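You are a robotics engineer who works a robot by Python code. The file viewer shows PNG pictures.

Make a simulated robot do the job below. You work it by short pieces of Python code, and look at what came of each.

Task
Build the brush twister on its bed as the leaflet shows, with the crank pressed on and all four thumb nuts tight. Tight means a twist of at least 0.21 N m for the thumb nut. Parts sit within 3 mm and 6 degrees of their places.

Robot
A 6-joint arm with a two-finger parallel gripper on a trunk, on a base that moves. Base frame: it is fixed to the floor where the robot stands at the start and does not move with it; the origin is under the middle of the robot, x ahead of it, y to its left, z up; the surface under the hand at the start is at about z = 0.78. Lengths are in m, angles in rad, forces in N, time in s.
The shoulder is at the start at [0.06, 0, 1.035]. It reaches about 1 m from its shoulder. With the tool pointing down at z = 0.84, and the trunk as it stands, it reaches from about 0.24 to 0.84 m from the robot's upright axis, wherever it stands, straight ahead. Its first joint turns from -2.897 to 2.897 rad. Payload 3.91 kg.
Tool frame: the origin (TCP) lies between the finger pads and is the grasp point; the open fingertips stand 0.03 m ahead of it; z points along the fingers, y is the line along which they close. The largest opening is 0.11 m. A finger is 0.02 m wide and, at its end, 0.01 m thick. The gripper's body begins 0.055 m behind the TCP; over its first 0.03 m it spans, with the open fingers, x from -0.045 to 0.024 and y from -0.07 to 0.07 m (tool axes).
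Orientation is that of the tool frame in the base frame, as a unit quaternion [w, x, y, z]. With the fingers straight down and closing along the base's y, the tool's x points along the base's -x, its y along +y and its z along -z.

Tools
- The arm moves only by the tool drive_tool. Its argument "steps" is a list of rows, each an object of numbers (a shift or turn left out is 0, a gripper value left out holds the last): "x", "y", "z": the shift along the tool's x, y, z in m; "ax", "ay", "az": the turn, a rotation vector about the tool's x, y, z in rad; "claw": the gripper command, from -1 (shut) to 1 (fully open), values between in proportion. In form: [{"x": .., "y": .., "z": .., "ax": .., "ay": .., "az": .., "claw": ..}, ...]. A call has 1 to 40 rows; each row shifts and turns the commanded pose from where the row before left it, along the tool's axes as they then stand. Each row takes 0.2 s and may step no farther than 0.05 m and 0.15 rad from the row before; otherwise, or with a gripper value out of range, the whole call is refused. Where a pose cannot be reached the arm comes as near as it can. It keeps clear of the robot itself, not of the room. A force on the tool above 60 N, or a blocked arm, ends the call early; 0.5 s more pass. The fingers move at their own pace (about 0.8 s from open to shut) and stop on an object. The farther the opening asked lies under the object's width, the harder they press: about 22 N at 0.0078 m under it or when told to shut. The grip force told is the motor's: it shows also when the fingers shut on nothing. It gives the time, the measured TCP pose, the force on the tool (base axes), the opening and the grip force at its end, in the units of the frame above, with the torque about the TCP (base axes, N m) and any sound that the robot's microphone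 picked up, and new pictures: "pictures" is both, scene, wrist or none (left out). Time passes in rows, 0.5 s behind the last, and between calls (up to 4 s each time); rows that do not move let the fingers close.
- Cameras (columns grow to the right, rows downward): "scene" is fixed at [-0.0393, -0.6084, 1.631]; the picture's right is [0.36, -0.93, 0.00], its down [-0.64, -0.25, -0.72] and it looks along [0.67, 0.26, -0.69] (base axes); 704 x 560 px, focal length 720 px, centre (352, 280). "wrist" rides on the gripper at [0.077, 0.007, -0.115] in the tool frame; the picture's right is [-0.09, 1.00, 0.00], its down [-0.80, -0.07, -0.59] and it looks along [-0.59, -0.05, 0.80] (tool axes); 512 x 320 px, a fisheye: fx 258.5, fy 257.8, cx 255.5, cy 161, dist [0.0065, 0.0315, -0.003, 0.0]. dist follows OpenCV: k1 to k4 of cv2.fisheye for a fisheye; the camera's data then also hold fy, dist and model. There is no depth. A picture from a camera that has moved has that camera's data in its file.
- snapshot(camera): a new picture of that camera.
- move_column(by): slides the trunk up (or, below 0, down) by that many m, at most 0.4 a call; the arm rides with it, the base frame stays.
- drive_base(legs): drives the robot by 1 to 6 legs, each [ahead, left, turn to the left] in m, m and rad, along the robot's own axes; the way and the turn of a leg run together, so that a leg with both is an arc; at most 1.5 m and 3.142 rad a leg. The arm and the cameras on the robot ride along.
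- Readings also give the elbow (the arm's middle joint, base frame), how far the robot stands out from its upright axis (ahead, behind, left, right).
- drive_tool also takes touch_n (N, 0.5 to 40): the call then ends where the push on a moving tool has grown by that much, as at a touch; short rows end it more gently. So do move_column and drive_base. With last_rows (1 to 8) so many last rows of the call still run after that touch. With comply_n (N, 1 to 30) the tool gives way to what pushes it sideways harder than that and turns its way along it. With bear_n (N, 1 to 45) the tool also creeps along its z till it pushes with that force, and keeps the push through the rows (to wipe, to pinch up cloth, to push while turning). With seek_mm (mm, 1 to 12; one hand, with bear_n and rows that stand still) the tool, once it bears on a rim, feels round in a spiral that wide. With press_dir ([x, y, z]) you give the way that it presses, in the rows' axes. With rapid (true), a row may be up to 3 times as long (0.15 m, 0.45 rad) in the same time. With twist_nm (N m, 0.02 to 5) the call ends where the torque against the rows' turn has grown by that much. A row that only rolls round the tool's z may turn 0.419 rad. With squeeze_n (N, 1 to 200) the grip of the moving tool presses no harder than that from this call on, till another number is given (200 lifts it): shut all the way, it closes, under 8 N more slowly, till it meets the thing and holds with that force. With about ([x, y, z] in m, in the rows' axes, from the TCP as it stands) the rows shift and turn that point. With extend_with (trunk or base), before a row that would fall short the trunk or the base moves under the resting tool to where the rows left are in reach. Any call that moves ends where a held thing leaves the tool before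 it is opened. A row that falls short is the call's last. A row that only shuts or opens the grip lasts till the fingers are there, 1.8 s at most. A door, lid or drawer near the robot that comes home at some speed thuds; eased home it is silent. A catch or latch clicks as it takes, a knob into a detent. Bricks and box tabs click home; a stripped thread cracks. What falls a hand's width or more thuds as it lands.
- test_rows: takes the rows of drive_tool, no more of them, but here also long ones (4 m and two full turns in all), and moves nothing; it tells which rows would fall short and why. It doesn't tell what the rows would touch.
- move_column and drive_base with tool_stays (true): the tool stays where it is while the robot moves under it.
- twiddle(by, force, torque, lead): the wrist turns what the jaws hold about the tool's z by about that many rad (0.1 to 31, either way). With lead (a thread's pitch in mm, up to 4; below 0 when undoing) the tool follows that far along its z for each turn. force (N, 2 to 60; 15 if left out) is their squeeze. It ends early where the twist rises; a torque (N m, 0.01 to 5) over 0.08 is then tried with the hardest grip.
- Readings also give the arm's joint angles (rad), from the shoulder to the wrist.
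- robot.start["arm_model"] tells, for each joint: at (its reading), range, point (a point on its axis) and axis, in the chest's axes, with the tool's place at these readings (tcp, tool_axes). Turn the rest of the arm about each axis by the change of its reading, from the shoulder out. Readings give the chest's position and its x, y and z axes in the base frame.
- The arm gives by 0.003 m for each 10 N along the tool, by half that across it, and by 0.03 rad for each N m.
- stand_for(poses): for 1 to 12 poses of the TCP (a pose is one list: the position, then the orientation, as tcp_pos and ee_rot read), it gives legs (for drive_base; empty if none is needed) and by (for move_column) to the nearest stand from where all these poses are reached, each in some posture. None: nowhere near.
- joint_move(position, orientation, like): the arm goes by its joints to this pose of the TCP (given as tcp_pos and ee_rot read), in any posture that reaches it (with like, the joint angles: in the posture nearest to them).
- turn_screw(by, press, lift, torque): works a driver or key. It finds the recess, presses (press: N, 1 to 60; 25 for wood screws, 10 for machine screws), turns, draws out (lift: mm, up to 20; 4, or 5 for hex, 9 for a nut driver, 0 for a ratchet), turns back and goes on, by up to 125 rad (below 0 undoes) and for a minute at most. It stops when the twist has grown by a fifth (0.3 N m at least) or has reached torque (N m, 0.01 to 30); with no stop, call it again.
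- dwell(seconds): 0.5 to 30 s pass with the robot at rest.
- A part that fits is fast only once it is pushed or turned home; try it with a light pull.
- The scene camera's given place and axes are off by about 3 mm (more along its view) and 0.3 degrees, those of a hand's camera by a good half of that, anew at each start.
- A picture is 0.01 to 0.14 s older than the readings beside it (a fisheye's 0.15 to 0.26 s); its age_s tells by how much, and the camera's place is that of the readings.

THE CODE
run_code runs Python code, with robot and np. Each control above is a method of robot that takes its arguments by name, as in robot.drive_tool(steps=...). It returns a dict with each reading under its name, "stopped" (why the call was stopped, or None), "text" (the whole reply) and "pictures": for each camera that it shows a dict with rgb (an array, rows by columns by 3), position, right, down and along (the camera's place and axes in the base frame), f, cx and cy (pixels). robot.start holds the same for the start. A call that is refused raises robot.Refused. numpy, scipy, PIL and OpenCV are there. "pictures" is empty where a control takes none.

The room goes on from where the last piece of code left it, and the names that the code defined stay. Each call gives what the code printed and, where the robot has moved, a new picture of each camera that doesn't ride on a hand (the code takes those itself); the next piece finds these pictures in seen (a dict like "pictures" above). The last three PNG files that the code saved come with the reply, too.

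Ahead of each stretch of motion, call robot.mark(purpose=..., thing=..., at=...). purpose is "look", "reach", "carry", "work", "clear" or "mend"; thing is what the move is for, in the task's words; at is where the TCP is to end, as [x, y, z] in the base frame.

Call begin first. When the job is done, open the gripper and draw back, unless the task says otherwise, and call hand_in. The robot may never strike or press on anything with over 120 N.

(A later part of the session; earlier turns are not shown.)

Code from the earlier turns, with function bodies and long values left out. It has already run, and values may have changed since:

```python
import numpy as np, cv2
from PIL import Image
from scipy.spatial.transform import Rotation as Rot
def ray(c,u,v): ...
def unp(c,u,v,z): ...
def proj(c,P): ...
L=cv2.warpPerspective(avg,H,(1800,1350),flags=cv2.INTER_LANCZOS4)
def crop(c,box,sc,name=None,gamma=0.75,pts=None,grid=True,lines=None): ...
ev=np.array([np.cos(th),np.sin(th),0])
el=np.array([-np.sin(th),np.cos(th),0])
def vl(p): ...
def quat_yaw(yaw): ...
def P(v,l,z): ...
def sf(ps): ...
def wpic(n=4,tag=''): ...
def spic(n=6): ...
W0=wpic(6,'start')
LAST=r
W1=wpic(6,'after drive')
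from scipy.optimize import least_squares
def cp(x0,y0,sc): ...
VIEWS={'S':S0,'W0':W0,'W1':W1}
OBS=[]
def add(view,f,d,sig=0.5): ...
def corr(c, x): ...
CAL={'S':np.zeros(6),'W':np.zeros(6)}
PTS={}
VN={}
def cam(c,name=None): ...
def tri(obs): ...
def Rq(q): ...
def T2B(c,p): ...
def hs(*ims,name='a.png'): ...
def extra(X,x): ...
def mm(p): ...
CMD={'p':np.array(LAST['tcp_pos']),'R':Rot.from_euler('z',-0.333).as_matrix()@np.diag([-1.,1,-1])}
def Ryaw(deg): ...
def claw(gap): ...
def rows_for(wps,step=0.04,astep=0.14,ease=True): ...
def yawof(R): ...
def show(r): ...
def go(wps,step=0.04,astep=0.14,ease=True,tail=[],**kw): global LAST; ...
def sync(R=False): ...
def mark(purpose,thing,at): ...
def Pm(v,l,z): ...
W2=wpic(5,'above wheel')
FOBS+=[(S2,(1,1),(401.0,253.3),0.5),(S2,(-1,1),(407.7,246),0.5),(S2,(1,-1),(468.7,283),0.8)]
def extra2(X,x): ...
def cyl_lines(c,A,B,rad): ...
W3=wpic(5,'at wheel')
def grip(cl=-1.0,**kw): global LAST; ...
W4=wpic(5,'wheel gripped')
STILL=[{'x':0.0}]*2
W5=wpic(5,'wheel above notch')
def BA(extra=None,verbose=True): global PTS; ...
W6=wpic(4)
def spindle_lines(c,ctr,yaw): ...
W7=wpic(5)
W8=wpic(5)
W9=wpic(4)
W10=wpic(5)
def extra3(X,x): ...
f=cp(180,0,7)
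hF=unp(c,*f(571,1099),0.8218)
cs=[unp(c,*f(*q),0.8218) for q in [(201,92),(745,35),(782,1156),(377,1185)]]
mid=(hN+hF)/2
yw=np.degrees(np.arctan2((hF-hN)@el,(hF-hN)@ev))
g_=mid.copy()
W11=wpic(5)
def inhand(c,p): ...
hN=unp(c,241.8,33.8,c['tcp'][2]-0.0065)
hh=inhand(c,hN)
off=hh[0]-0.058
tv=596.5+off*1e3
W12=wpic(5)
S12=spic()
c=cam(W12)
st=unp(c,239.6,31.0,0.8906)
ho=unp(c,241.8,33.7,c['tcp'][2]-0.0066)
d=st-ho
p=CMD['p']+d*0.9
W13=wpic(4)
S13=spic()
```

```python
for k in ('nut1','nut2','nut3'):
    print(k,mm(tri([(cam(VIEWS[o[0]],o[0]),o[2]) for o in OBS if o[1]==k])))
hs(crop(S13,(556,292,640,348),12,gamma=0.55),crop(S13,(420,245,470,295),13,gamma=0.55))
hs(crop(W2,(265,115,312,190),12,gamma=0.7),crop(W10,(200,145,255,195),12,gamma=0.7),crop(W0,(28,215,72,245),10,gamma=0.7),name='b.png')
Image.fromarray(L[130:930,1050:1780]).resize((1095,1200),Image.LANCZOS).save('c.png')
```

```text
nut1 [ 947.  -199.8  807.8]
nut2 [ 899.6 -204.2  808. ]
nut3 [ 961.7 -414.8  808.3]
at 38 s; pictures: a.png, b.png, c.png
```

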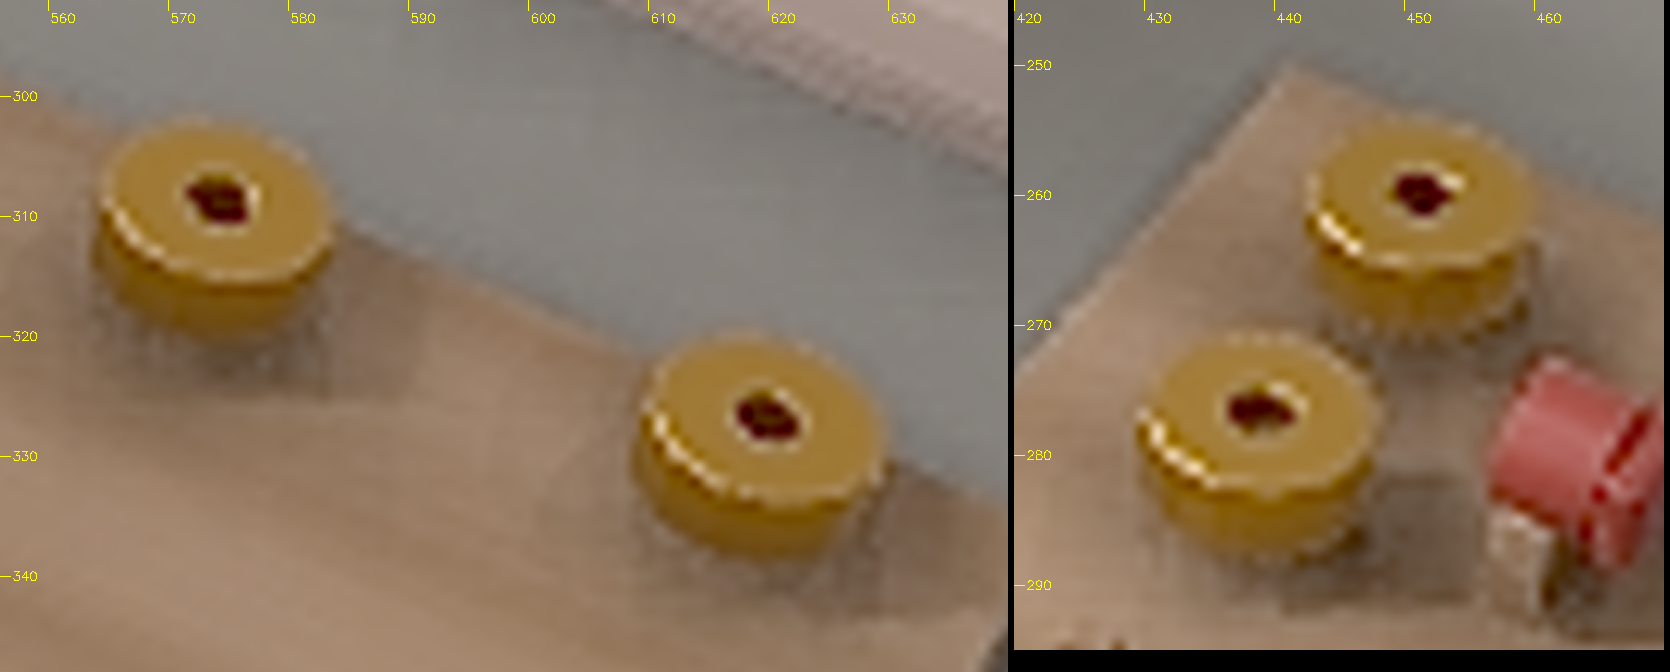

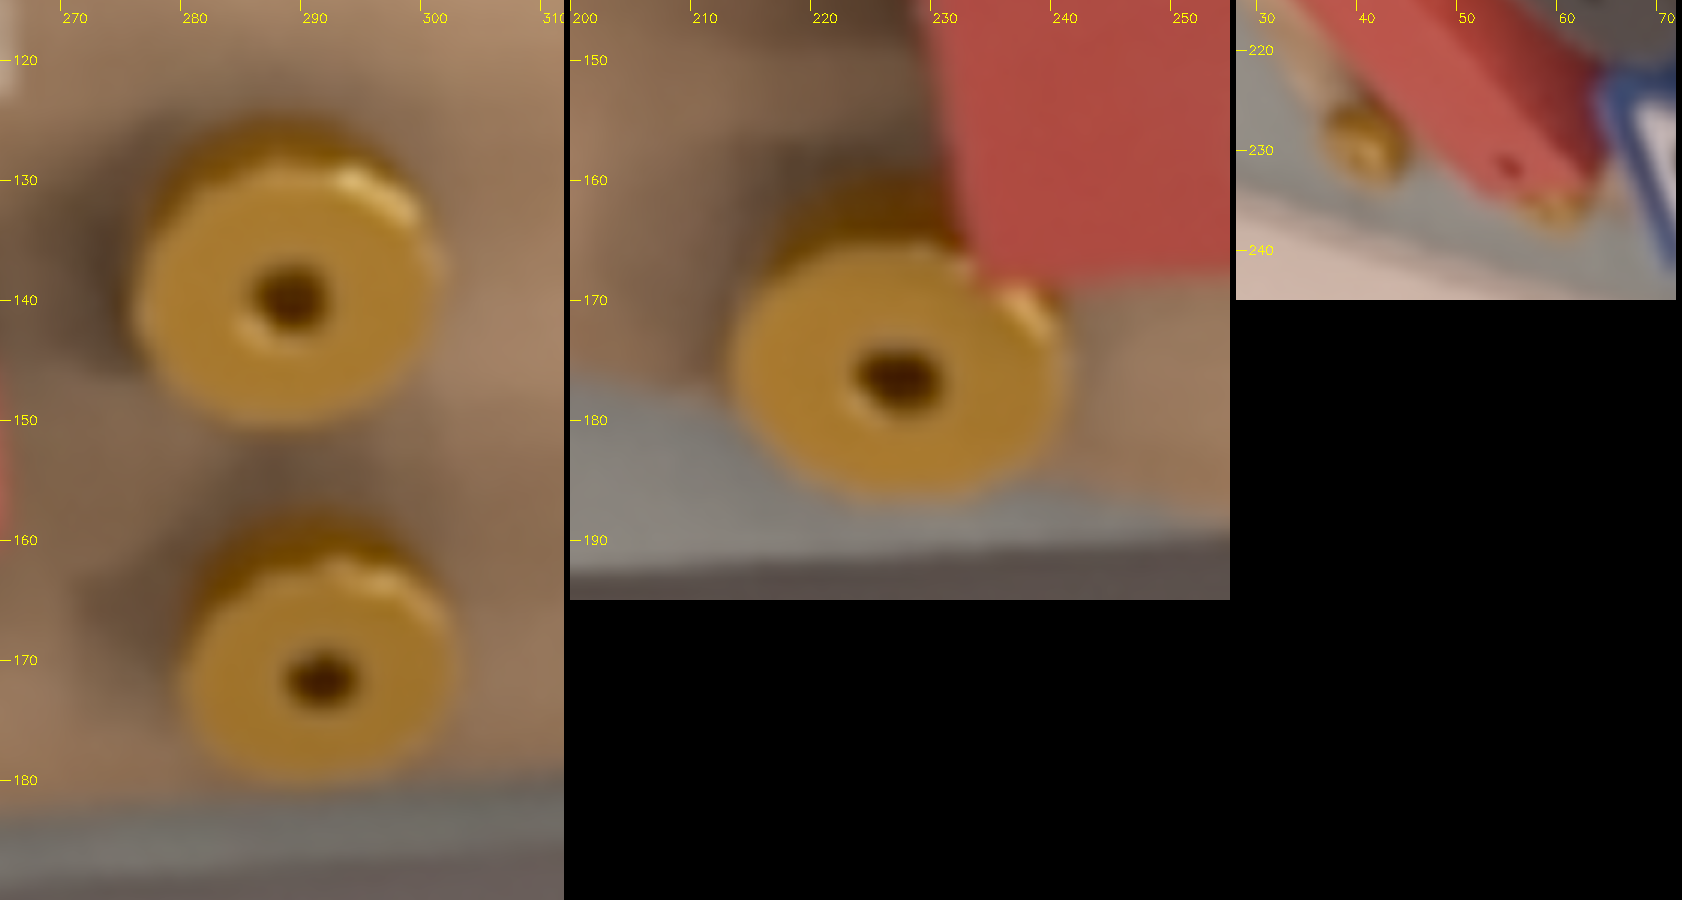

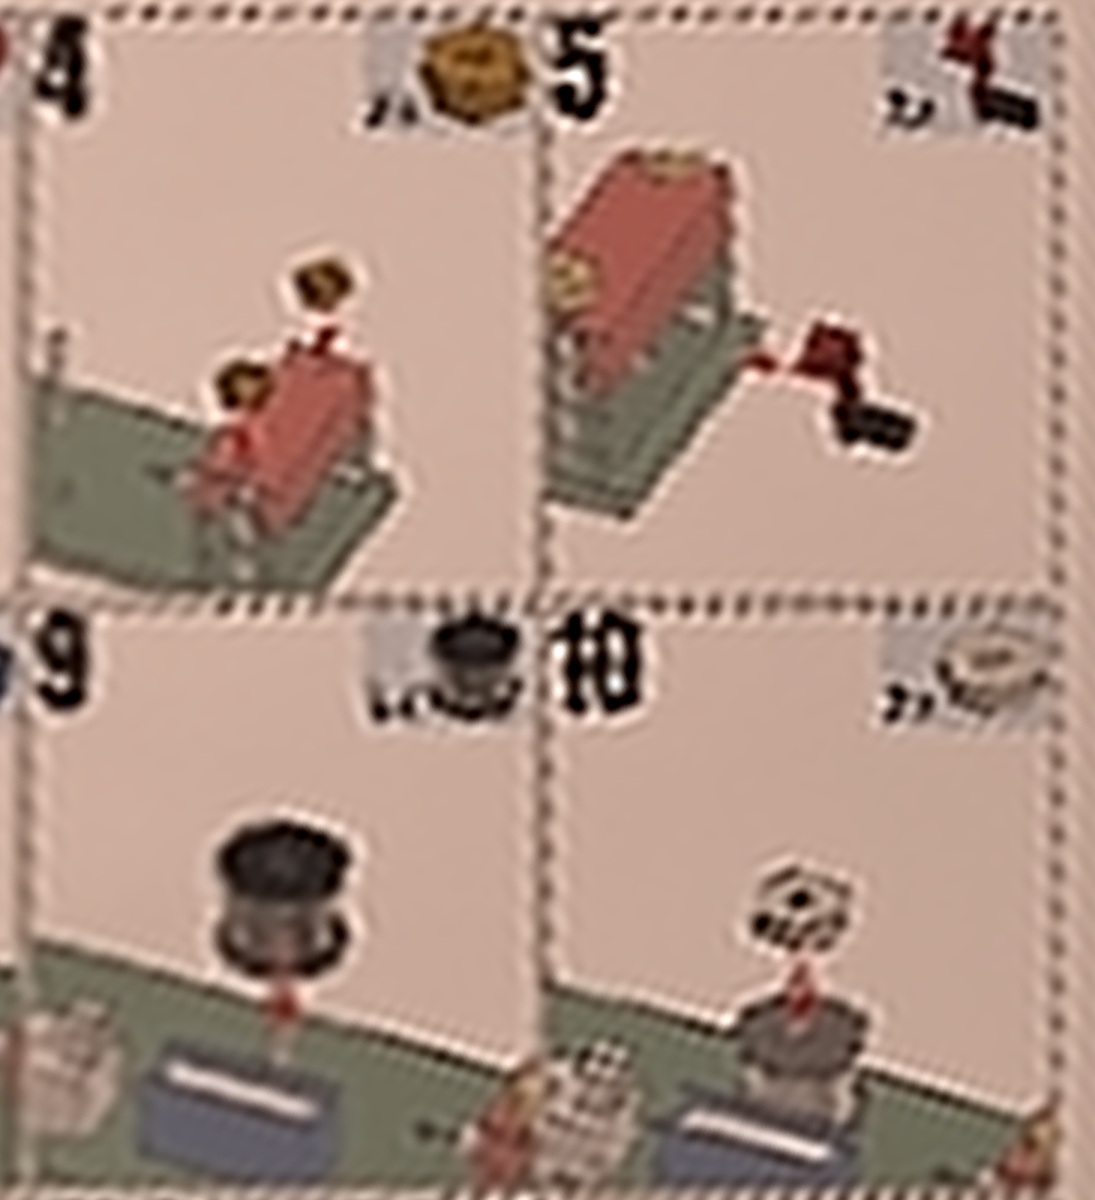

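```python
CMD['p']=Pm(597.6,-255.6,883.8); CMD['R']=Ryaw(-0.33)
mark('clear','red cover',Pm(598,-256,925))
r=grip(claw(0.066))
mark('reach','thumb nut',Pm(961.9,-414.6,824))
r=go([(Pm(598,-256,920),None,None),(Pm(625,-268,938),None,None),(Pm(760,-326,930),None,claw(0.046)),(Pm(915,-394,895),None,None),(Pm(958,-413.5,862),Ryaw(0),None)],step=0.048,tail=STILL)
W14=wpic(5); S14=spic(); c=cam(W14)
crop(c,(0,0,512,200),3,'a.png')
crop(c,(110,50,300,150),8,'b.png',pts=[PTS['nut3']])
```

```text
t 38.4 stop: None | tcp [ 598.4 -255.8  885. ] cmd [ 597.6 -255.6  883.8] yaw -0.40 tilt [ 0.01 -0.11] F [-0.2 -0.5 -0.1] T [0.03 0.01 0.02] gap 0.0661 gf 0.1
   > mean force: [-0.28, -0.25, -1.0]
   > joints allow a turn about the tool's z of: [2.618, -3.142]
t 41.6 stop: None | tcp [ 958.5 -414.2  863.8] cmd [ 958.  -413.5  862. ] yaw 0.18 tilt [0. 0.] F [ 0.6 -0.5 -0.5] T [-0.01 -0.01  0.02] gap 0.046 gf 0.0
   > mean force: [0.55, -0.14, 0.09]
   > joints allow a turn about the tool's z of: [2.967, -2.793]
at 42 s; pictures: scene, a.png, b.png
```

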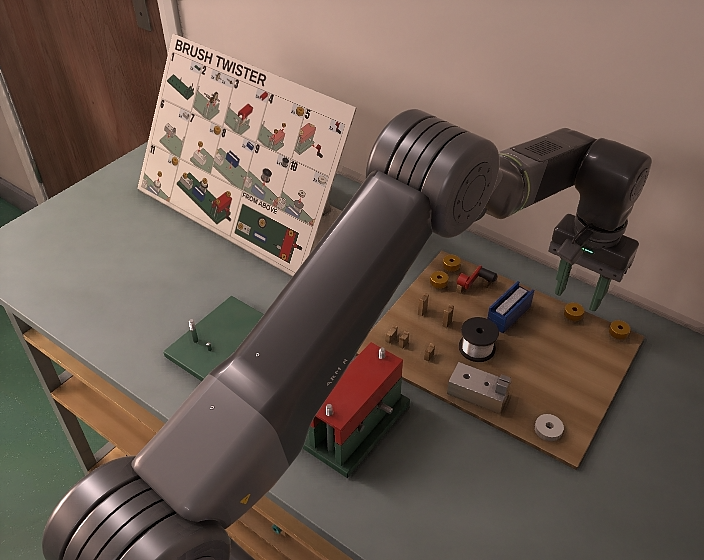

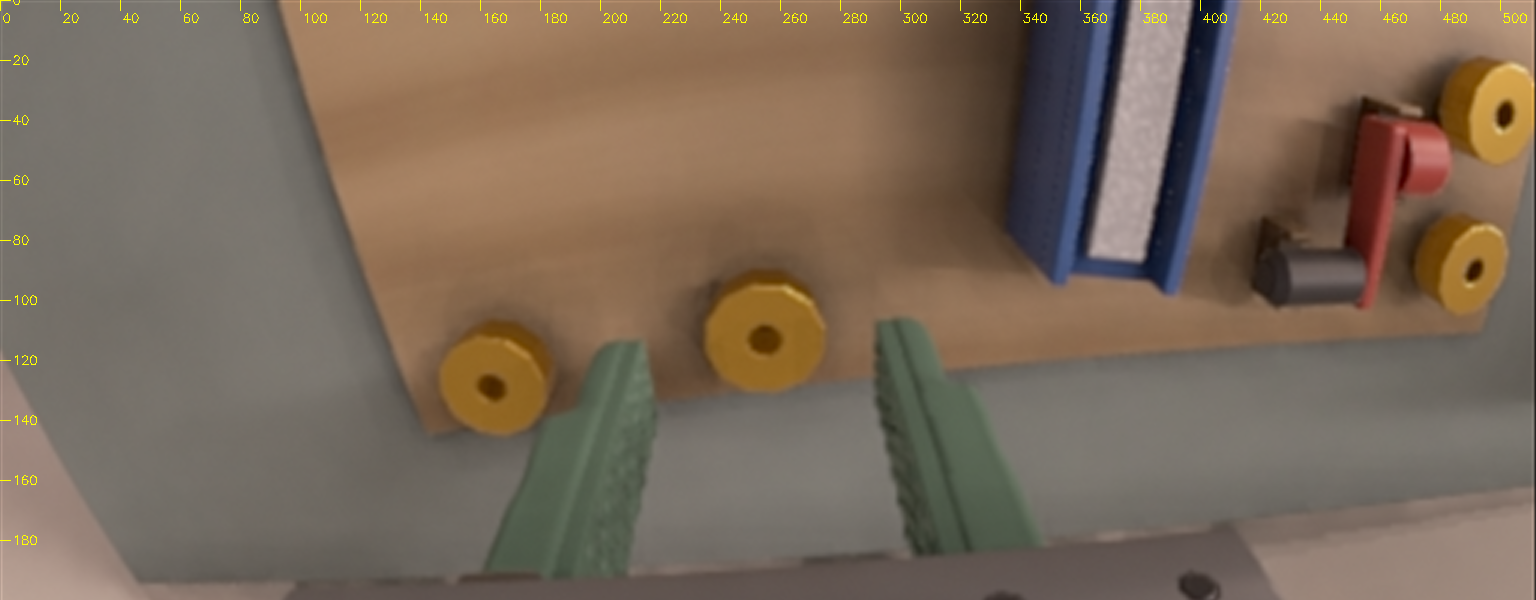

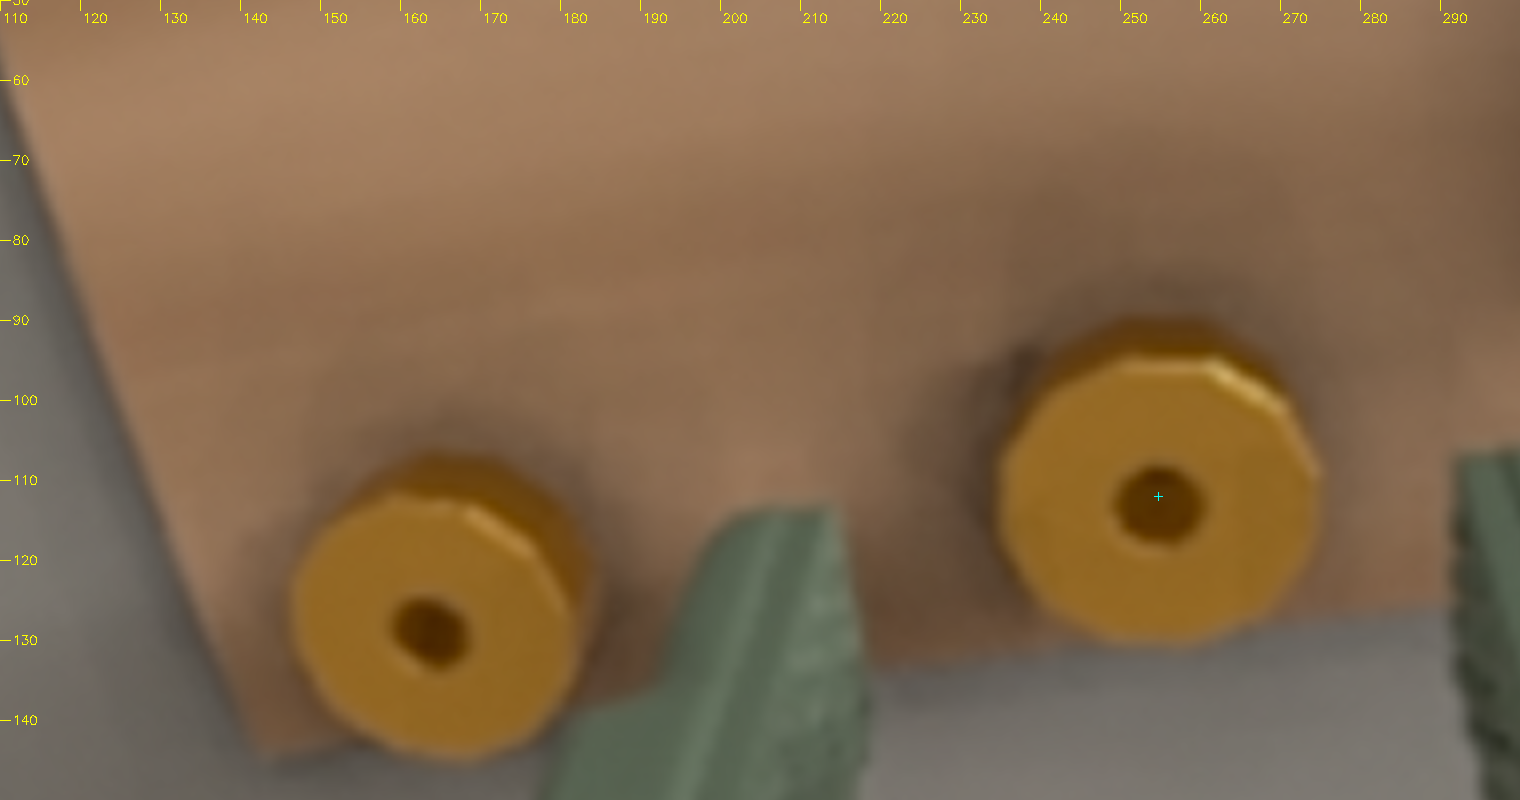

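```python
VIEWS['W14']=W14
crop(W14,(325,0,512,125),8,'a.png',gamma=0.8)
crop(W2,(215,125,275,195),16,'b.png',gamma=0.7)
crop(S13,(448,258,504,298),24,'c.png',gamma=0.6)
```

```text
at 42 s; pictures: a.png, b.png, c.png
```

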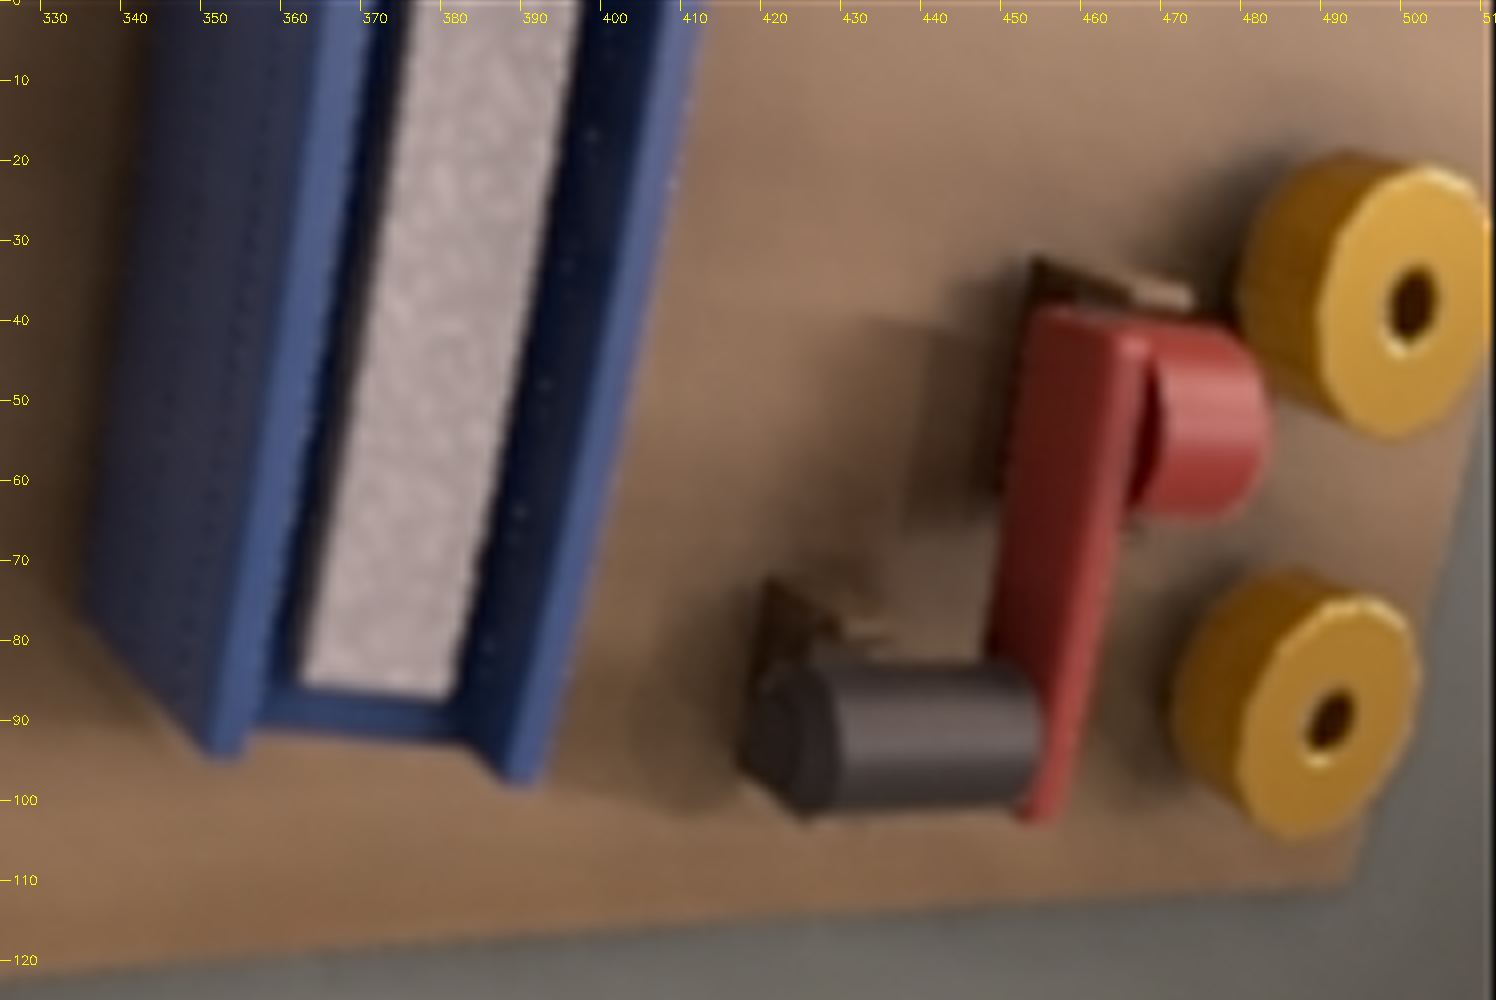

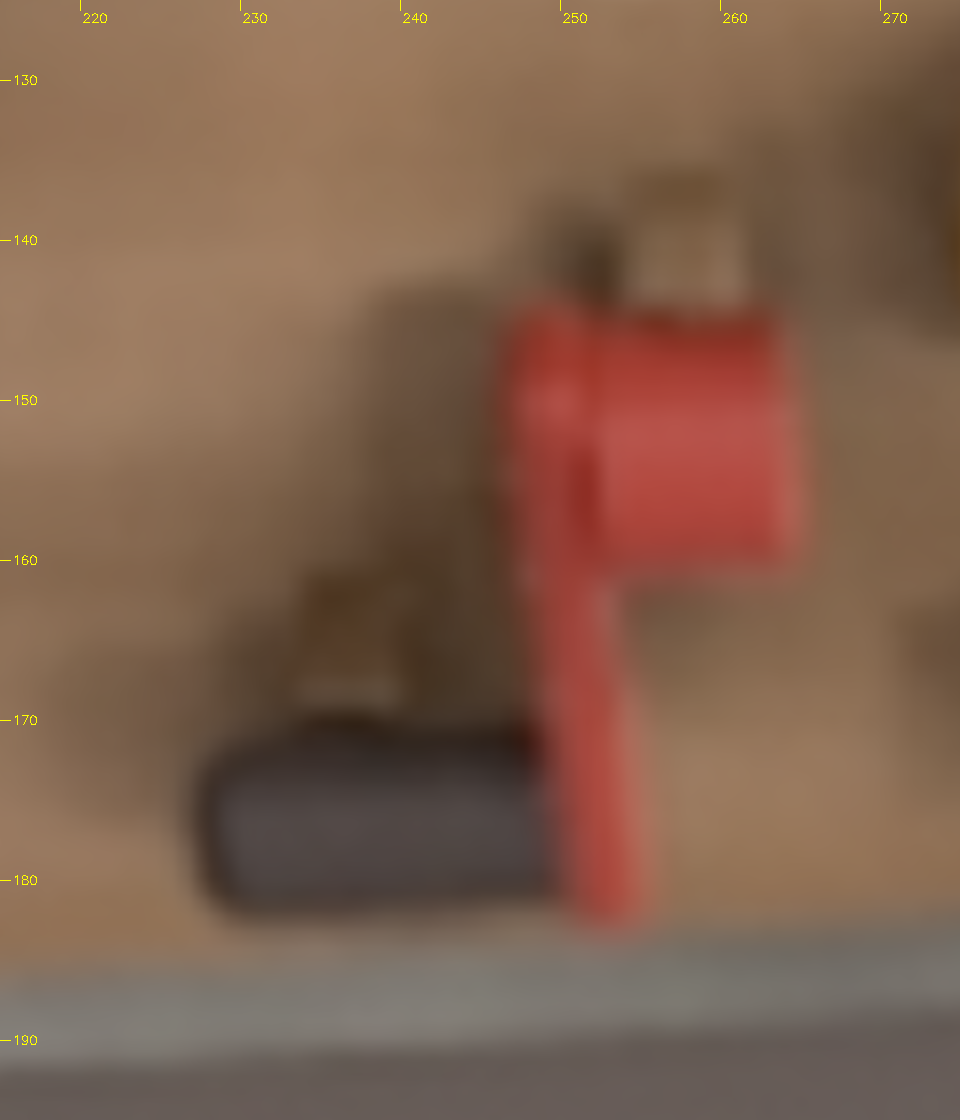

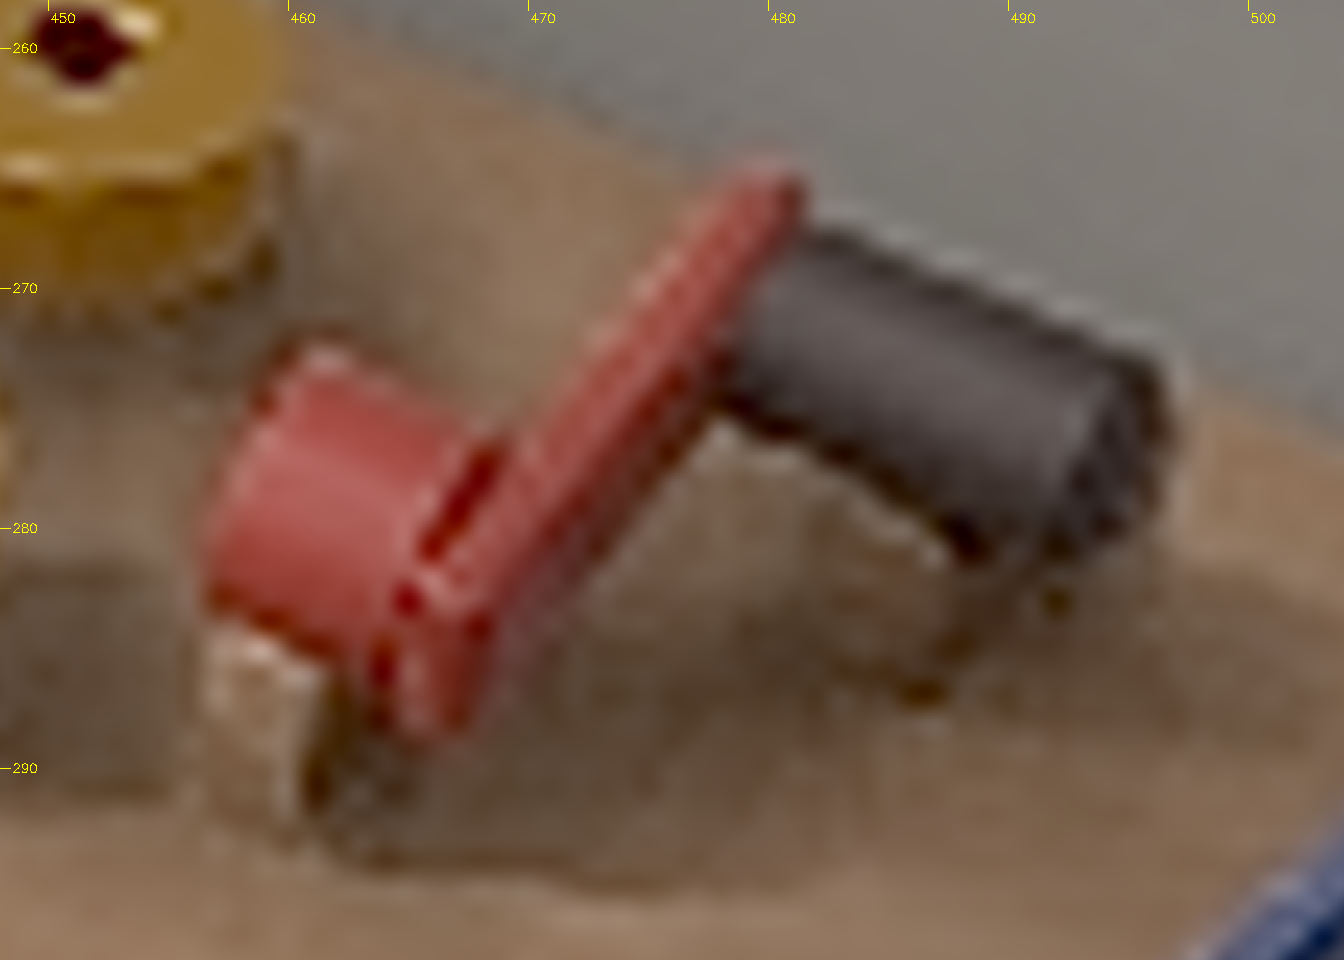

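```python
add('W14',cp(110,50,8),dict(nut3=(1160,507),nut4=(430,633)),0.4)
add('W14',cp(325,0,8),dict(nut2=(1411,306),nut1=(1329,722),wFR=(297,685),wFL=(450,697),trayBL=(1348,884)),0.5)
import types
def patch():
    pass
# the readings are noisier than first thought: widen the per-picture pose allowance
def BA(extra=None,verbose=True):
    global PTS
    names=[k for k in dict.fromkeys(o[1] for o in OBS) if sum(o[1]==k for o in OBS)>1]
    wv=[k for k in VIEWS if VIEWS[k].get('model')=='fisheye']
    X0=np.array([tri([(cam(VIEWS[o[0]]),o[2]) for o in OBS if o[1]==k]) for k in names])
    ob=[o for o in OBS if o[1] in names]
    idx={v:[i for i,o in enumerate(ob) if o[0]==v] for v in VIEWS}
    pi=np.array([names.index(o[1]) for o in ob]); uv=np.array([o[2] for o in ob]); sg=np.array([o[3] for o in ob])
    n0=12+6*len(wv)
    sig=np.concatenate([[.002]*3+[.002]*3 if v in ('W2',) else [.001]*3+[.001]*3 if v in('W0','W1') else [.0008]*3+[.0006]*3 for v in wv])
    def f(x,raw=False):
        X=x[n0:].reshape(-1,3); e=np.zeros((len(ob),2))
        for v in VIEWS:
            if not idx[v]: continue
            c=corr(VIEWS[v],x[6:12]+x[12+6*wv.index(v):18+6*wv.index(v)]) if v in wv else corr(VIEWS[v],x[:6])
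            e[idx[v]]=proj(c,X[pi[idx[v]]])-uv[idx[v]]
        if raw: return e
        pr=[x[:6]/[.003,.003,.005,.005,.005,.005],x[6:12]/[.0018,.0018,.0025,.003,.003,.003],x[12:n0]/sig]
        if extra: pr.append(np.array(extra(dict(zip(names,X)),x)))
        return np.concatenate([(e/sg[:,None]).ravel()]+pr)
    s=least_squares(f,np.concatenate([CAL['S'],CAL['W'],np.zeros(6*len(wv)),X0.ravel()]),loss='soft_l1',f_scale=2,x_scale=0.001)
    x=s.x; CAL['S']=x[:6];CAL['W']=x[6:12]
    for i,v in enumerate(wv): VN[v]=x[12+6*i:18+6*i]
    PTS=dict(zip(names,x[n0:].reshape(-1,3))); e=f(x,True)
    C=np.sqrt(np.diag(np.linalg.inv(s.jac.T@s.jac)))
    print('S',(x[:6]*1e3).round(2),'+-',(C[:6]*1e3).round(1));print('W',(x[6:12]*1e3).round(2),'+-',(C[6:12]*1e3).round(1));print('rms',np.sqrt((e**2).mean()))
    print('bad',[(o[0],o[1],ee.round(1)) for o,ee in zip(ob,e) if np.abs(ee).max()>1.1]); print({k:(v[:3]*1e3).round(1).tolist() for k,v in VN.items()})
    if verbose: print('; '.join(f"{k} {mm(PTS[k]).tolist()}" for k in names if verbose is True or k in verbose))
KEY=['nut1','nut2','nut3','nut4','sF','sB','sL','sS','p1','p2','p3','tbig','tsm','spool','washer','trayFL','bedFL','R3R','R4R','wFL','wFR','wNL','wNR']
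BA(extra3,KEY)
c=cam(W14); zt=PTS['nut3'][2]
n3=unp(c,255.0,113.4,zt); print(mm(n3))
def gon(ctr,R,a0,n=12): 
    a=np.radians(a0)+np.arange(n+1)*2*np.pi/n; return ctr+R*(np.cos(a)[:,None]*ev+np.sin(a)[:,None]*el)
f=cp(110,50,8)
for q in [(1130,356),(1213,357),(1288,402),(1324,475),(1316,553),(999,470),(1000,545)]:
    d=unp(c,*f(*q),zt)-n3; print(round(np.linalg.norm(d)*1e3,1),round(np.degrees(np.arctan2(d@el,d@ev))%30,1))
```

```text
S [-1.39  1.    4.16 -2.74  2.03  2.19] +- [1.4 1.5 0.9 1.5 1.4 0.8]
W [ 1.91 -0.09  1.68 -1.04  0.87  2.1 ] +- [0.3 0.4 0.8 1.8 1.4 1.1]
rms 0.26457065753417697
bad [('W7', 'trayFL', array([-0. , -1.2]))]
{'W0': [0.6, 0.3, 0.5], 'W1': [-0.9, 0.9, 1.7], 'W2': [1.2, -0.8, 1.3], 'W4': [-0.1, -0.7, -0.5], 'W5': [-0.1, -0.2, -0.8], 'W7': [0.5, -1.0, -0.6], 'W8': [-0.6, 0.2, 1.0], 'W10': [-1.9, -0.3, -0.4], 'W14': [0.1, 0.3, 0.3]}
washer [744.6, -475.2, 796.5]; tbig [737.0, -347.1, 817.1]; tsm [742.1, -376.6, 817.1]; spool [816.6, -323.2, 827.0]; nut3 [964.7, -414.6, 805.0]; nut4 [970.6, -487.3, 805.0]; R3R [605.3, -282.3, 841.2]; R4R [617.1, -282.0, 841.2]; trayFL [700.5, -172.9, 786.0]; sF [538.8, -254.4, 890.5]; sB [654.0, -254.9, 890.6]; bedFL [524.7, 54.5, 792.8]; sL [569.2, 30.0, 839.0]; sS [635.3, -85.8, 858.7]; p1 [569.0, 0.6, 806.2]; p2 [568.6, -69.0, 805.8]; p3 [568.2, -119.3, 806.1]; wNL [873.6, -319.1, 820.2]; wNR [872.3, -333.1, 820.3]; wFL [942.5, -326.7, 820.3]; wFR [941.2, -341.3, 820.3]; nut2 [900.5, -204.1, 805.0]; nut1 [948.2, -199.6, 805.0]
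[ 964.5 -414.7  805. ]
15.2 4.9
15.6 7.5
15.6 7.8
15.3 7.6
15.2 7.0
15.1 10.1
15.3 9.4
at 42 s; pictures: none, as the robot has not moved
```

```python
# relative move: shift from the measured pose, as seen by the hand's camera
def rel(c,target): return CMD['p']+(np.asarray(target)-c['tcp'])
g_=rel(W14,[n3[0],n3[1],0.8225]); print(mm(g_))
r=go([(g_+[0,0,0.018],Ryaw(-7.3),None),(g_,None,None)],step=0.025,tail=STILL)
W15=wpic(5); c=cam(W15)
def ring(ctr,R): return gon(ctr,R,0,48)
a=c['tcp']+Rq(c['q'])@[0,0,0.0175]
crop(c,(200,90,310,185),12,'a.png',lines=[ring(a,0.015),ring(a,0.004)],pts=[a])
```

```text
[ 964.  -413.9  820.7]
t 43.2 stop: None | tcp [ 964.9 -414.3  823.7] cmd [ 964.  -413.9  820.7] yaw -7.15 tilt [-0.11 -0.01] F [ 0.7 -0.5  0.4] T [ 0.02 -0.03  0.03] gap 0.046 gf 0.0
   > mean force: [0.45, 0.07, 0.03]
   > joints allow a turn about the tool's z of: [2.967, -2.967]
at 43 s; pictures: scene, a.png
```

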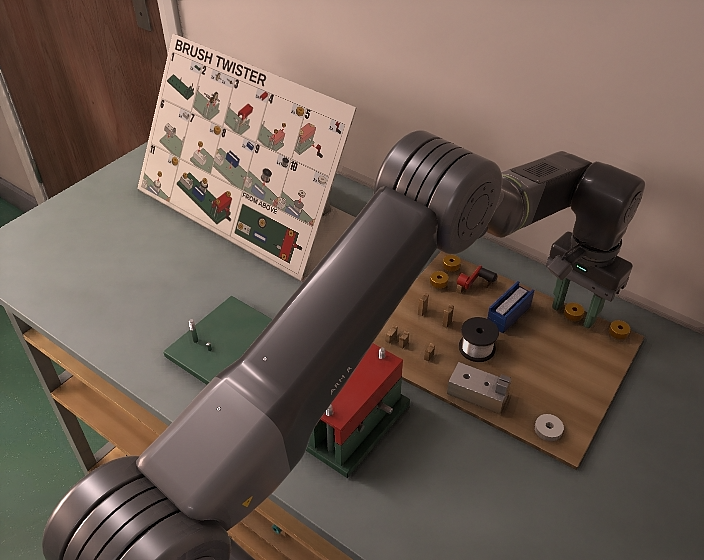

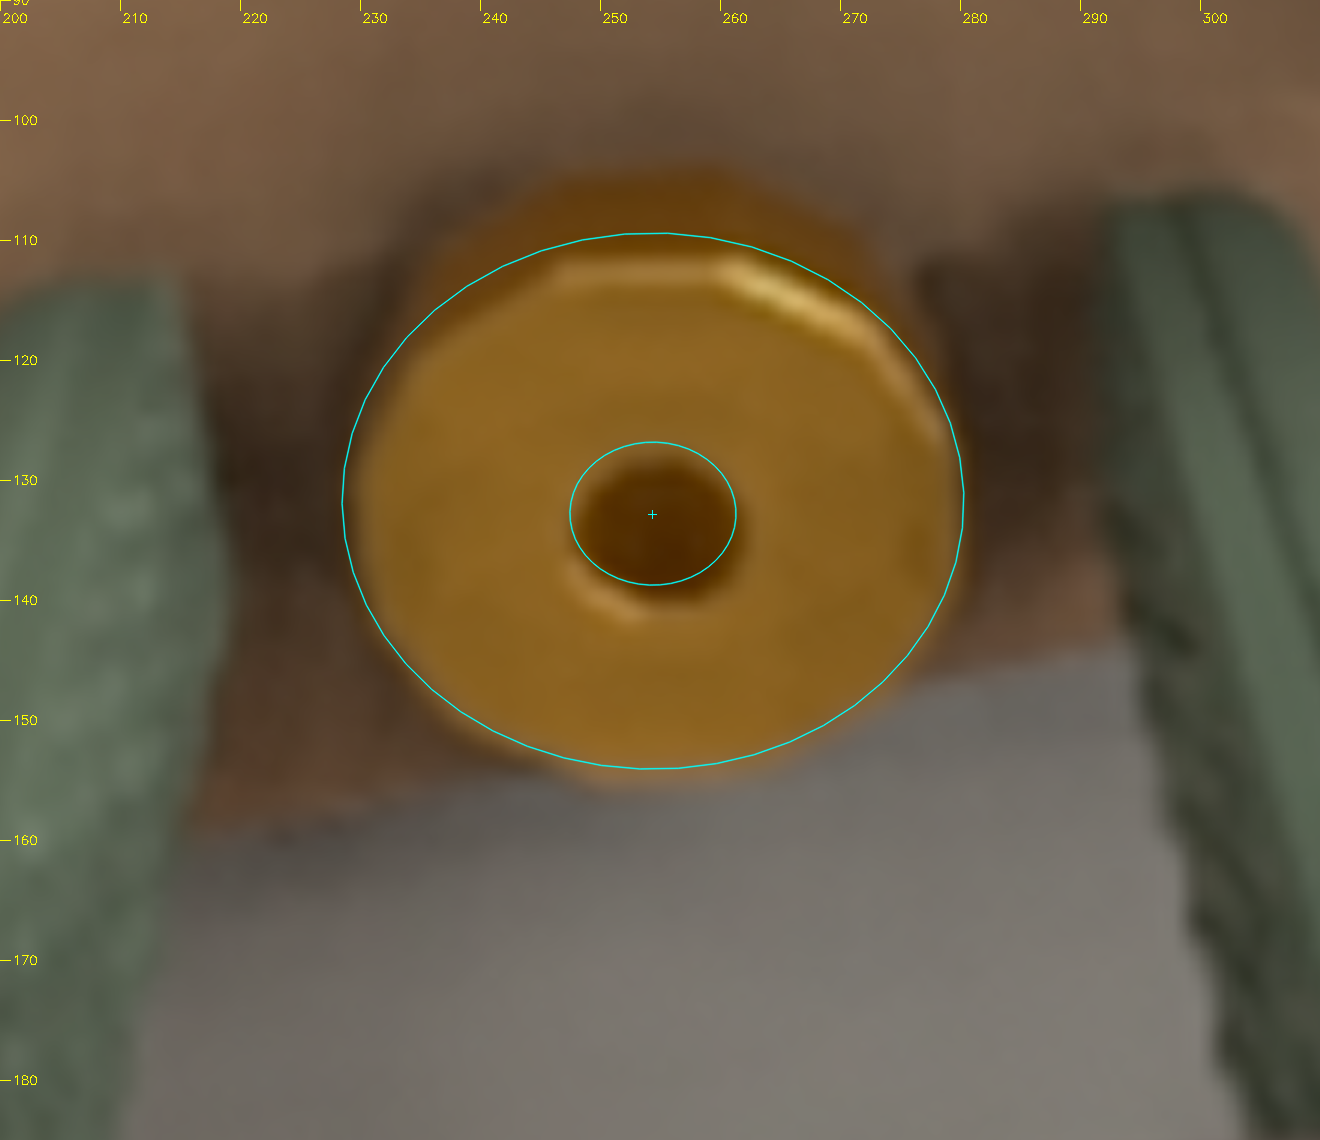

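```python
p=CMD['p']+CMD['R']@np.array([-0.0013,0.0002,0])
r=go([(p,None,claw(0.04))],tail=[{'claw':-1.0}])
W16=wpic(4); c=cam(W16); a=c['tcp']+Rq(c['q'])@[0,0,0.018]
crop(c,(200,90,310,185),10,'a.png',lines=[ring(a,0.015),ring(a,0.004)],pts=[a])
```

```text
t 44.1 stop: None | tcp [ 965.2 -414.5  823.1] cmd [ 965.4 -413.9  820.7] yaw -7.15 tilt [ 0.02 -0.23] F [-0.1  0.2 -0.1] T [ 0.03 -0.01 -0.01] gap 0.0284 gf 21.8
   > joints allow a turn about the tool's z of: [2.967, -2.967]
at 44 s; pictures: scene, a.png
```

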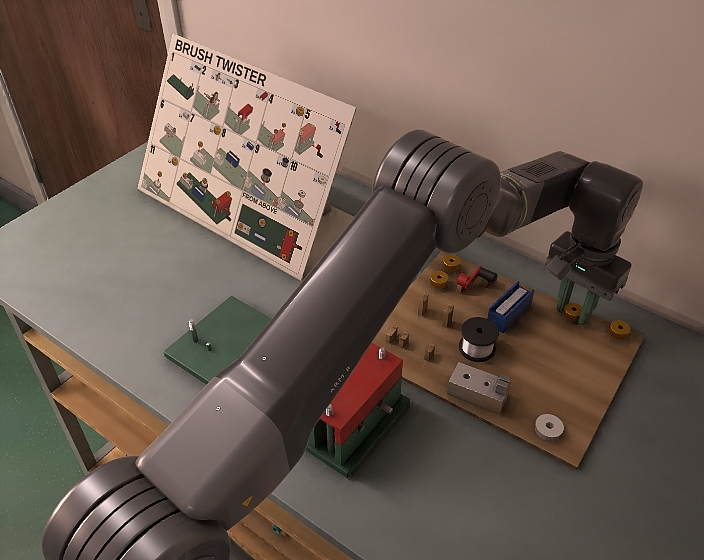

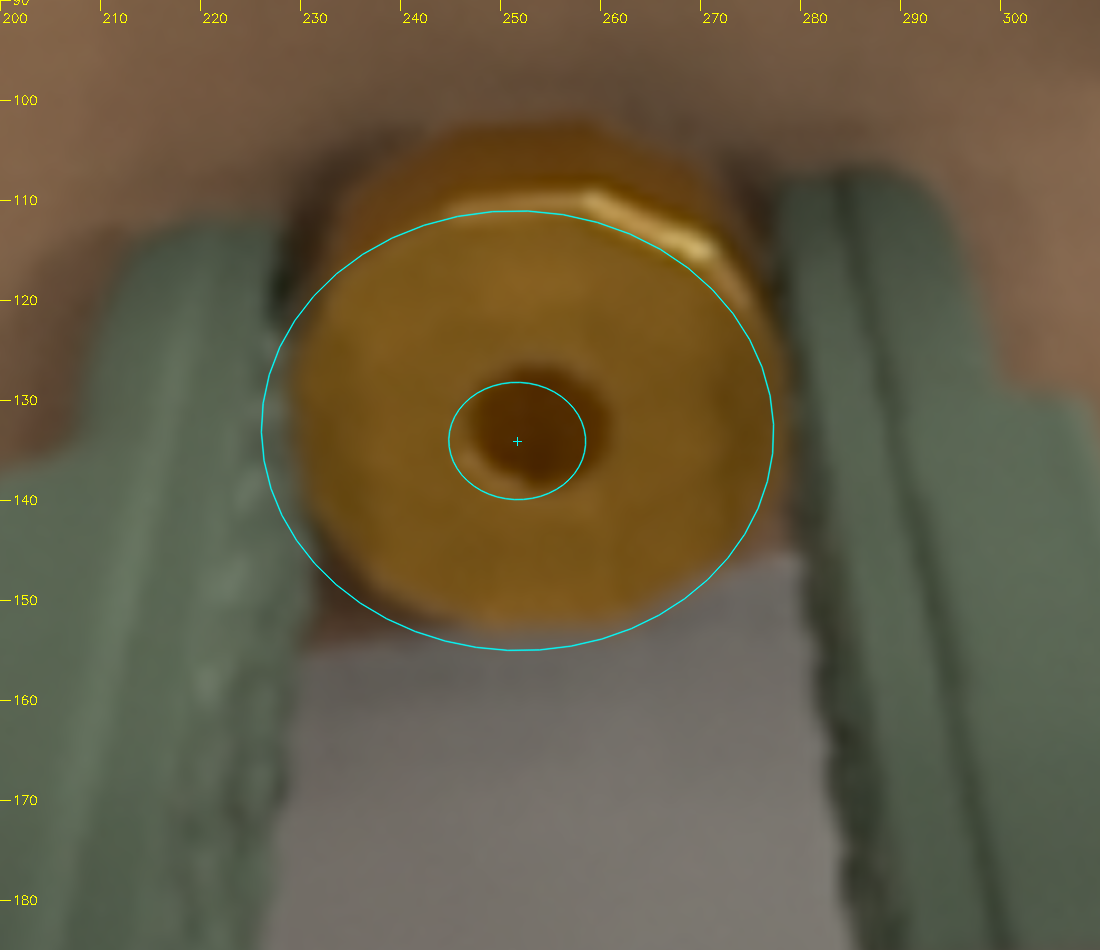

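```python
ALLW=[W0,W1,W2,W3,W4,W5,W6,W7,W8,W9,W10,W11,W12,W13,W14,W15,W16]
o=np.array([(c['position']-c['tcp'])@Rq(c['q']) for c in ALLW])*1e3
print(o.round(1)); print(o.mean(0),o.std(0))
Bs=np.array([Rq(c['q']).T@np.stack([c['right'],c['down'],c['along']],1) for c in ALLW]); print(Bs.mean(0).round(4),Bs.std(0).round(4))
for i in range(3): print(robot.snapshot(camera='wrist')['pictures']['wrist']['position'])
print(robot.start['pictures']['wrist']['position'],LAST['pictures'].keys())
```

```text
[[  78.     5.7 -114.7]
 [  77.4    5.4 -114.7]
 [  76.6    6.3 -114.8]
 [  76.5    6.3 -114.5]
 [  76.5    6.5 -114.5]
 [  75.6    6.4 -113.2]
 [  76.9    5.9 -114.3]
 [  77.5    5.1 -114.4]
 [  77.5    6.6 -114. ]
 [  76.6    5.4 -112.7]
 [  76.4    6.3 -115. ]
 [  76.3    4.7 -112.2]
 [  77.3    5.3 -115.3]
 [  78.     7.  -114.3]
 [  77.9    5.4 -114.1]
 [  76.2    5.3 -113.2]
 [  77.6    7.3 -113.7]]
[  76.9832005     5.9409615  -114.09306258] [0.69467319 0.70392901 0.81006951]
[[-0.0885 -0.8012 -0.5918]
 [ 0.9961 -0.0714 -0.0522]
 [-0.0005 -0.5941  0.8043]] [[0.0018 0.0006 0.001 ]
 [0.0002 0.0016 0.0016]
 [0.0013 0.0009 0.0007]]
[ 0.756  -0.6137  0.9367]
[ 0.756  -0.6137  0.9367]
[ 0.756  -0.6137  0.9367]
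[ 0.3581 -0.0479  1.1471] dict_keys([])
at 44 s; pictures: none, as the robot has not moved
```

```python
MO=o.mean(0)/1e3; Bm=Bs.mean(0); U,_,Vt=np.linalg.svd(Bm); Bm=U@Vt
def toolpose(c0):
    B=np.stack([c0['right'],c0['down'],c0['along']],1); U,_,Vt=np.linalg.svd(B); R=U@Vt@Bm.T
    return np.array(c0['position'])-R@MO,R
cm={'W2':(818,-240,945),'W3':(830.5,-239.2,869.5),'W4':(830.5,-239.2,869.5),'W5':(611,-254.5,904),'W7':(758.8,-251.5,848.5),'W8':(567,-255.3,898),'W10':(864,-418.5,900),'W11':(864.9,-415,828),'W12':(596.9,-254.6,908),'W13':(596.8,-256,884),'W14':(958,-413.5,862),'W15':(964,-413.9,820.7),'W16':(965.4,-413.9,820.7)}
for k,v in cm.items():
    c0=globals()[k]; p,R=toolpose(c0); print(k,'cam-cmd',(mm(p)-v).round(1),'read-cmd',(mm(c0['tcp'])-v).round(1),'yaw %.2f'%yawof(R),np.degrees([R[:,2]@ev,R[:,2]@el]).round(2),(VN[k][:3]@np.stack([c0['right'],c0['down'],c0['along']])@np.stack([ev,el,[0,0,1]],1)*1e3).round(1) if k in VN else '')
```

```text
W2 cam-cmd [-0.2 -0.8  1.4] read-cmd [-0.3 -1.1  0.8] yaw 1.81 [ 0.15 -0.09] [ 0.2  1.2 -1.5]
W3 cam-cmd [ 0.  -0.6  0.7] read-cmd [-0.4 -0.9  0.3] yaw 1.88 [-0.12 -0.16] 
W4 cam-cmd [ 0.1 -0.8  0.9] read-cmd [-0.2 -1.2  0.6] yaw 1.89 [-0.16 -0.24] [-0.8 -0.  -0. ]
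W5 cam-cmd [ 1.3 -0.5  0.4] read-cmd [-0.2 -1.3  1.2] yaw -0.26 [ 0.05 -0.05] [-0.6  0.   0.5]
W7 cam-cmd [ 0.7 -0.1  0.3] read-cmd [ 1.   0.5 -0.2] yaw 1.88 [-0.08 -0.11] [-1.1  0.5 -0.1]
W8 cam-cmd [-1.6  0.4  0.7] read-cmd [-1.  -0.2  0.9] yaw -0.06 [ 0.07 -0.15] [ 0.7 -0.6 -0.7]
W10 cam-cmd [-0.8  1.  -0.7] read-cmd [-1.1  0.3 -1.5] yaw 23.87 [0.04 0.09] [ 0.2 -2.   0.1]
W11 cam-cmd [ 1.  -0.8 -0.8] read-cmd [-0.4 -0.3  0.9] yaw 23.81 [ 0.08 -0.18] 
W12 cam-cmd [1.  0.4 0.3] read-cmd [ 1.3  1.2 -1. ] yaw -0.38 [ 0.09 -0.28] 
W13 cam-cmd [ 0.9 -0.2  0.8] read-cmd [ 2.  -1.2  0.6] yaw -0.30 [ 0.03 -0.32] 
W14 cam-cmd [-0.5 -1.5  1.7] read-cmd [ 0.5 -0.7  1.8] yaw 0.11 [-0.06 -0.04] [ 0.4  0.  -0.1]
W15 cam-cmd [ 1.6 -1.1  2.1] read-cmd [ 0.9 -0.4  3. ] yaw -7.16 [-0.08 -0.01] 
W16 cam-cmd [-0.6  0.5  2.1] read-cmd [-0.2 -0.6  2.4] yaw -7.17 [ 0.03 -0.38]
at 44 s; pictures: none, as the robot has not moved
```

```python
def fuse(c0):
    if c0.get('fused'): return c0
    p,R=toolpose(c0); p=(p+c0['tcp'])/2
    c0['tcp']=p; q=Rot.from_matrix(R).as_quat(); c0['q']=np.array([q[3],q[0],q[1],q[2]])
    c0['position']=p+R@MO; c0['right'],c0['down'],c0['along']=(R@Bm).T; c0['fused']=True; return c0
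for c0 in ALLW: fuse(c0)
_wpic=wpic
def wpic(n=5,tag=''): 
    c0=fuse(_wpic(n,tag)); c0['gap']=LAST['finger_gap']; c0['cmd']=CMD['p'].copy(); return c0
W10['gap']=0.0782;W15['gap']=0.046
FOBS+=[(W15,(1,-1),(214.5,112.7),0.5),(W15,(-1,-1),(219.3,139.5),0.6),(W15,(1,1),(291.7,106.6),0.5),(W10,(1,-1),(189.3,115.7),0.5),(W10,(-1,-1),(195.6,140.5),0.6),(W10,(1,1),(317.6,105.0),0.5),(W10,(-1,1),(316.4,131),0.8)]
FOBS[:]=[(c,s,uv,sg*(1.8 if c.get('model')!='fisheye' else 1)) for c,s,uv,sg in FOBS]
BA(extra3,KEY); print(extra.g,extra.r.round(1))
def tcam():
    c0=dict(W0); c0['position']=MO.copy(); c0['right'],c0['down'],c0['along']=Bm.T; return corr(c0,CAL['W'])
TC=tcam()
print('axis px',proj(TC,[[0,0,0.018],[0,0,0.03]]))
for z in (0.017,0.018,0.019): print(z,(unp(TC,253.6,132.2,z)*1e3).round(2),(unp(TC,254.7,134.4,z)*1e3).round(2))
```

```text
S [-0.96  0.32  3.84 -3.24  1.68  1.54] +- [1.6 1.7 1.2 1.7 1.6 1.1]
W [ 1.45  0.15  1.07 -1.03  1.    1.31] +- [0.3 0.3 0.8 1.8 1.3 1.2]
rms 0.2654945820330788
bad [('W7', 'trayFL', array([-0. , -1.2]))]
{'W0': [0.3, -0.1, 0.2], 'W1': [-1.0, 1.0, 1.4], 'W2': [1.5, -0.7, 1.2], 'W4': [0.2, -0.6, -0.4], 'W5': [0.4, 0.2, -0.2], 'W7': [0.3, -1.0, -0.8], 'W8': [-0.3, -0.1, 0.8], 'W10': [-1.2, 0.0, -0.5], 'W14': [0.1, -0.1, 0.2]}
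washer [744.5, -475.4, 797.2]; tbig [736.8, -347.4, 817.7]; tsm [742.0, -376.8, 817.7]; spool [816.4, -323.5, 827.7]; nut3 [964.6, -414.7, 805.6]; nut4 [970.6, -487.3, 805.6]; R3R [605.1, -282.7, 842.1]; R4R [616.9, -282.4, 842.1]; trayFL [700.2, -173.3, 786.6]; sF [538.6, -254.8, 891.3]; sB [653.8, -255.3, 891.3]; bedFL [524.2, 53.8, 793.6]; sL [568.8, 29.4, 839.8]; sS [634.9, -86.3, 859.6]; p1 [568.6, 0.0, 807.0]; p2 [568.2, -69.6, 806.6]; p3 [567.9, -119.9, 806.9]; wNL [873.3, -319.3, 820.9]; wNR [872.1, -333.3, 820.9]; wFL [942.3, -326.9, 820.9]; wFR [941.0, -341.4, 820.9]; nut2 [900.3, -204.2, 805.6]; nut1 [948.0, -199.7, 805.6]
0.775368699340686 [ 0.  -0.3  0.1  0.3 -0.  -0.9 -0.2 -0.1  0.1 -0.  -0.2  0.   0.4 -0.
 -0.2  0.3 -0.4  0.6 -0.5  0.4  0.7  0.2  0.6  0.5  0.1  0.  -0.4  0.5
  0.  -0.5  0.1 -0.   0.3 -0.1  0.2  1.3  0.1  0.2  0.4  1.2  0.3]
axis px [[254.14198406 132.62778268]
 [254.18832841 123.04059384]]
0.017 [ 0.9  -0.23 17.  ] [-0.65  0.27 17.  ]
0.018 [ 0.32 -0.29 18.  ] [-1.24  0.22 18.  ]
0.019 [-0.26 -0.35 19.  ] [-1.83  0.16 19.  ]
at 44 s; pictures: none, as the robot has not moved
```

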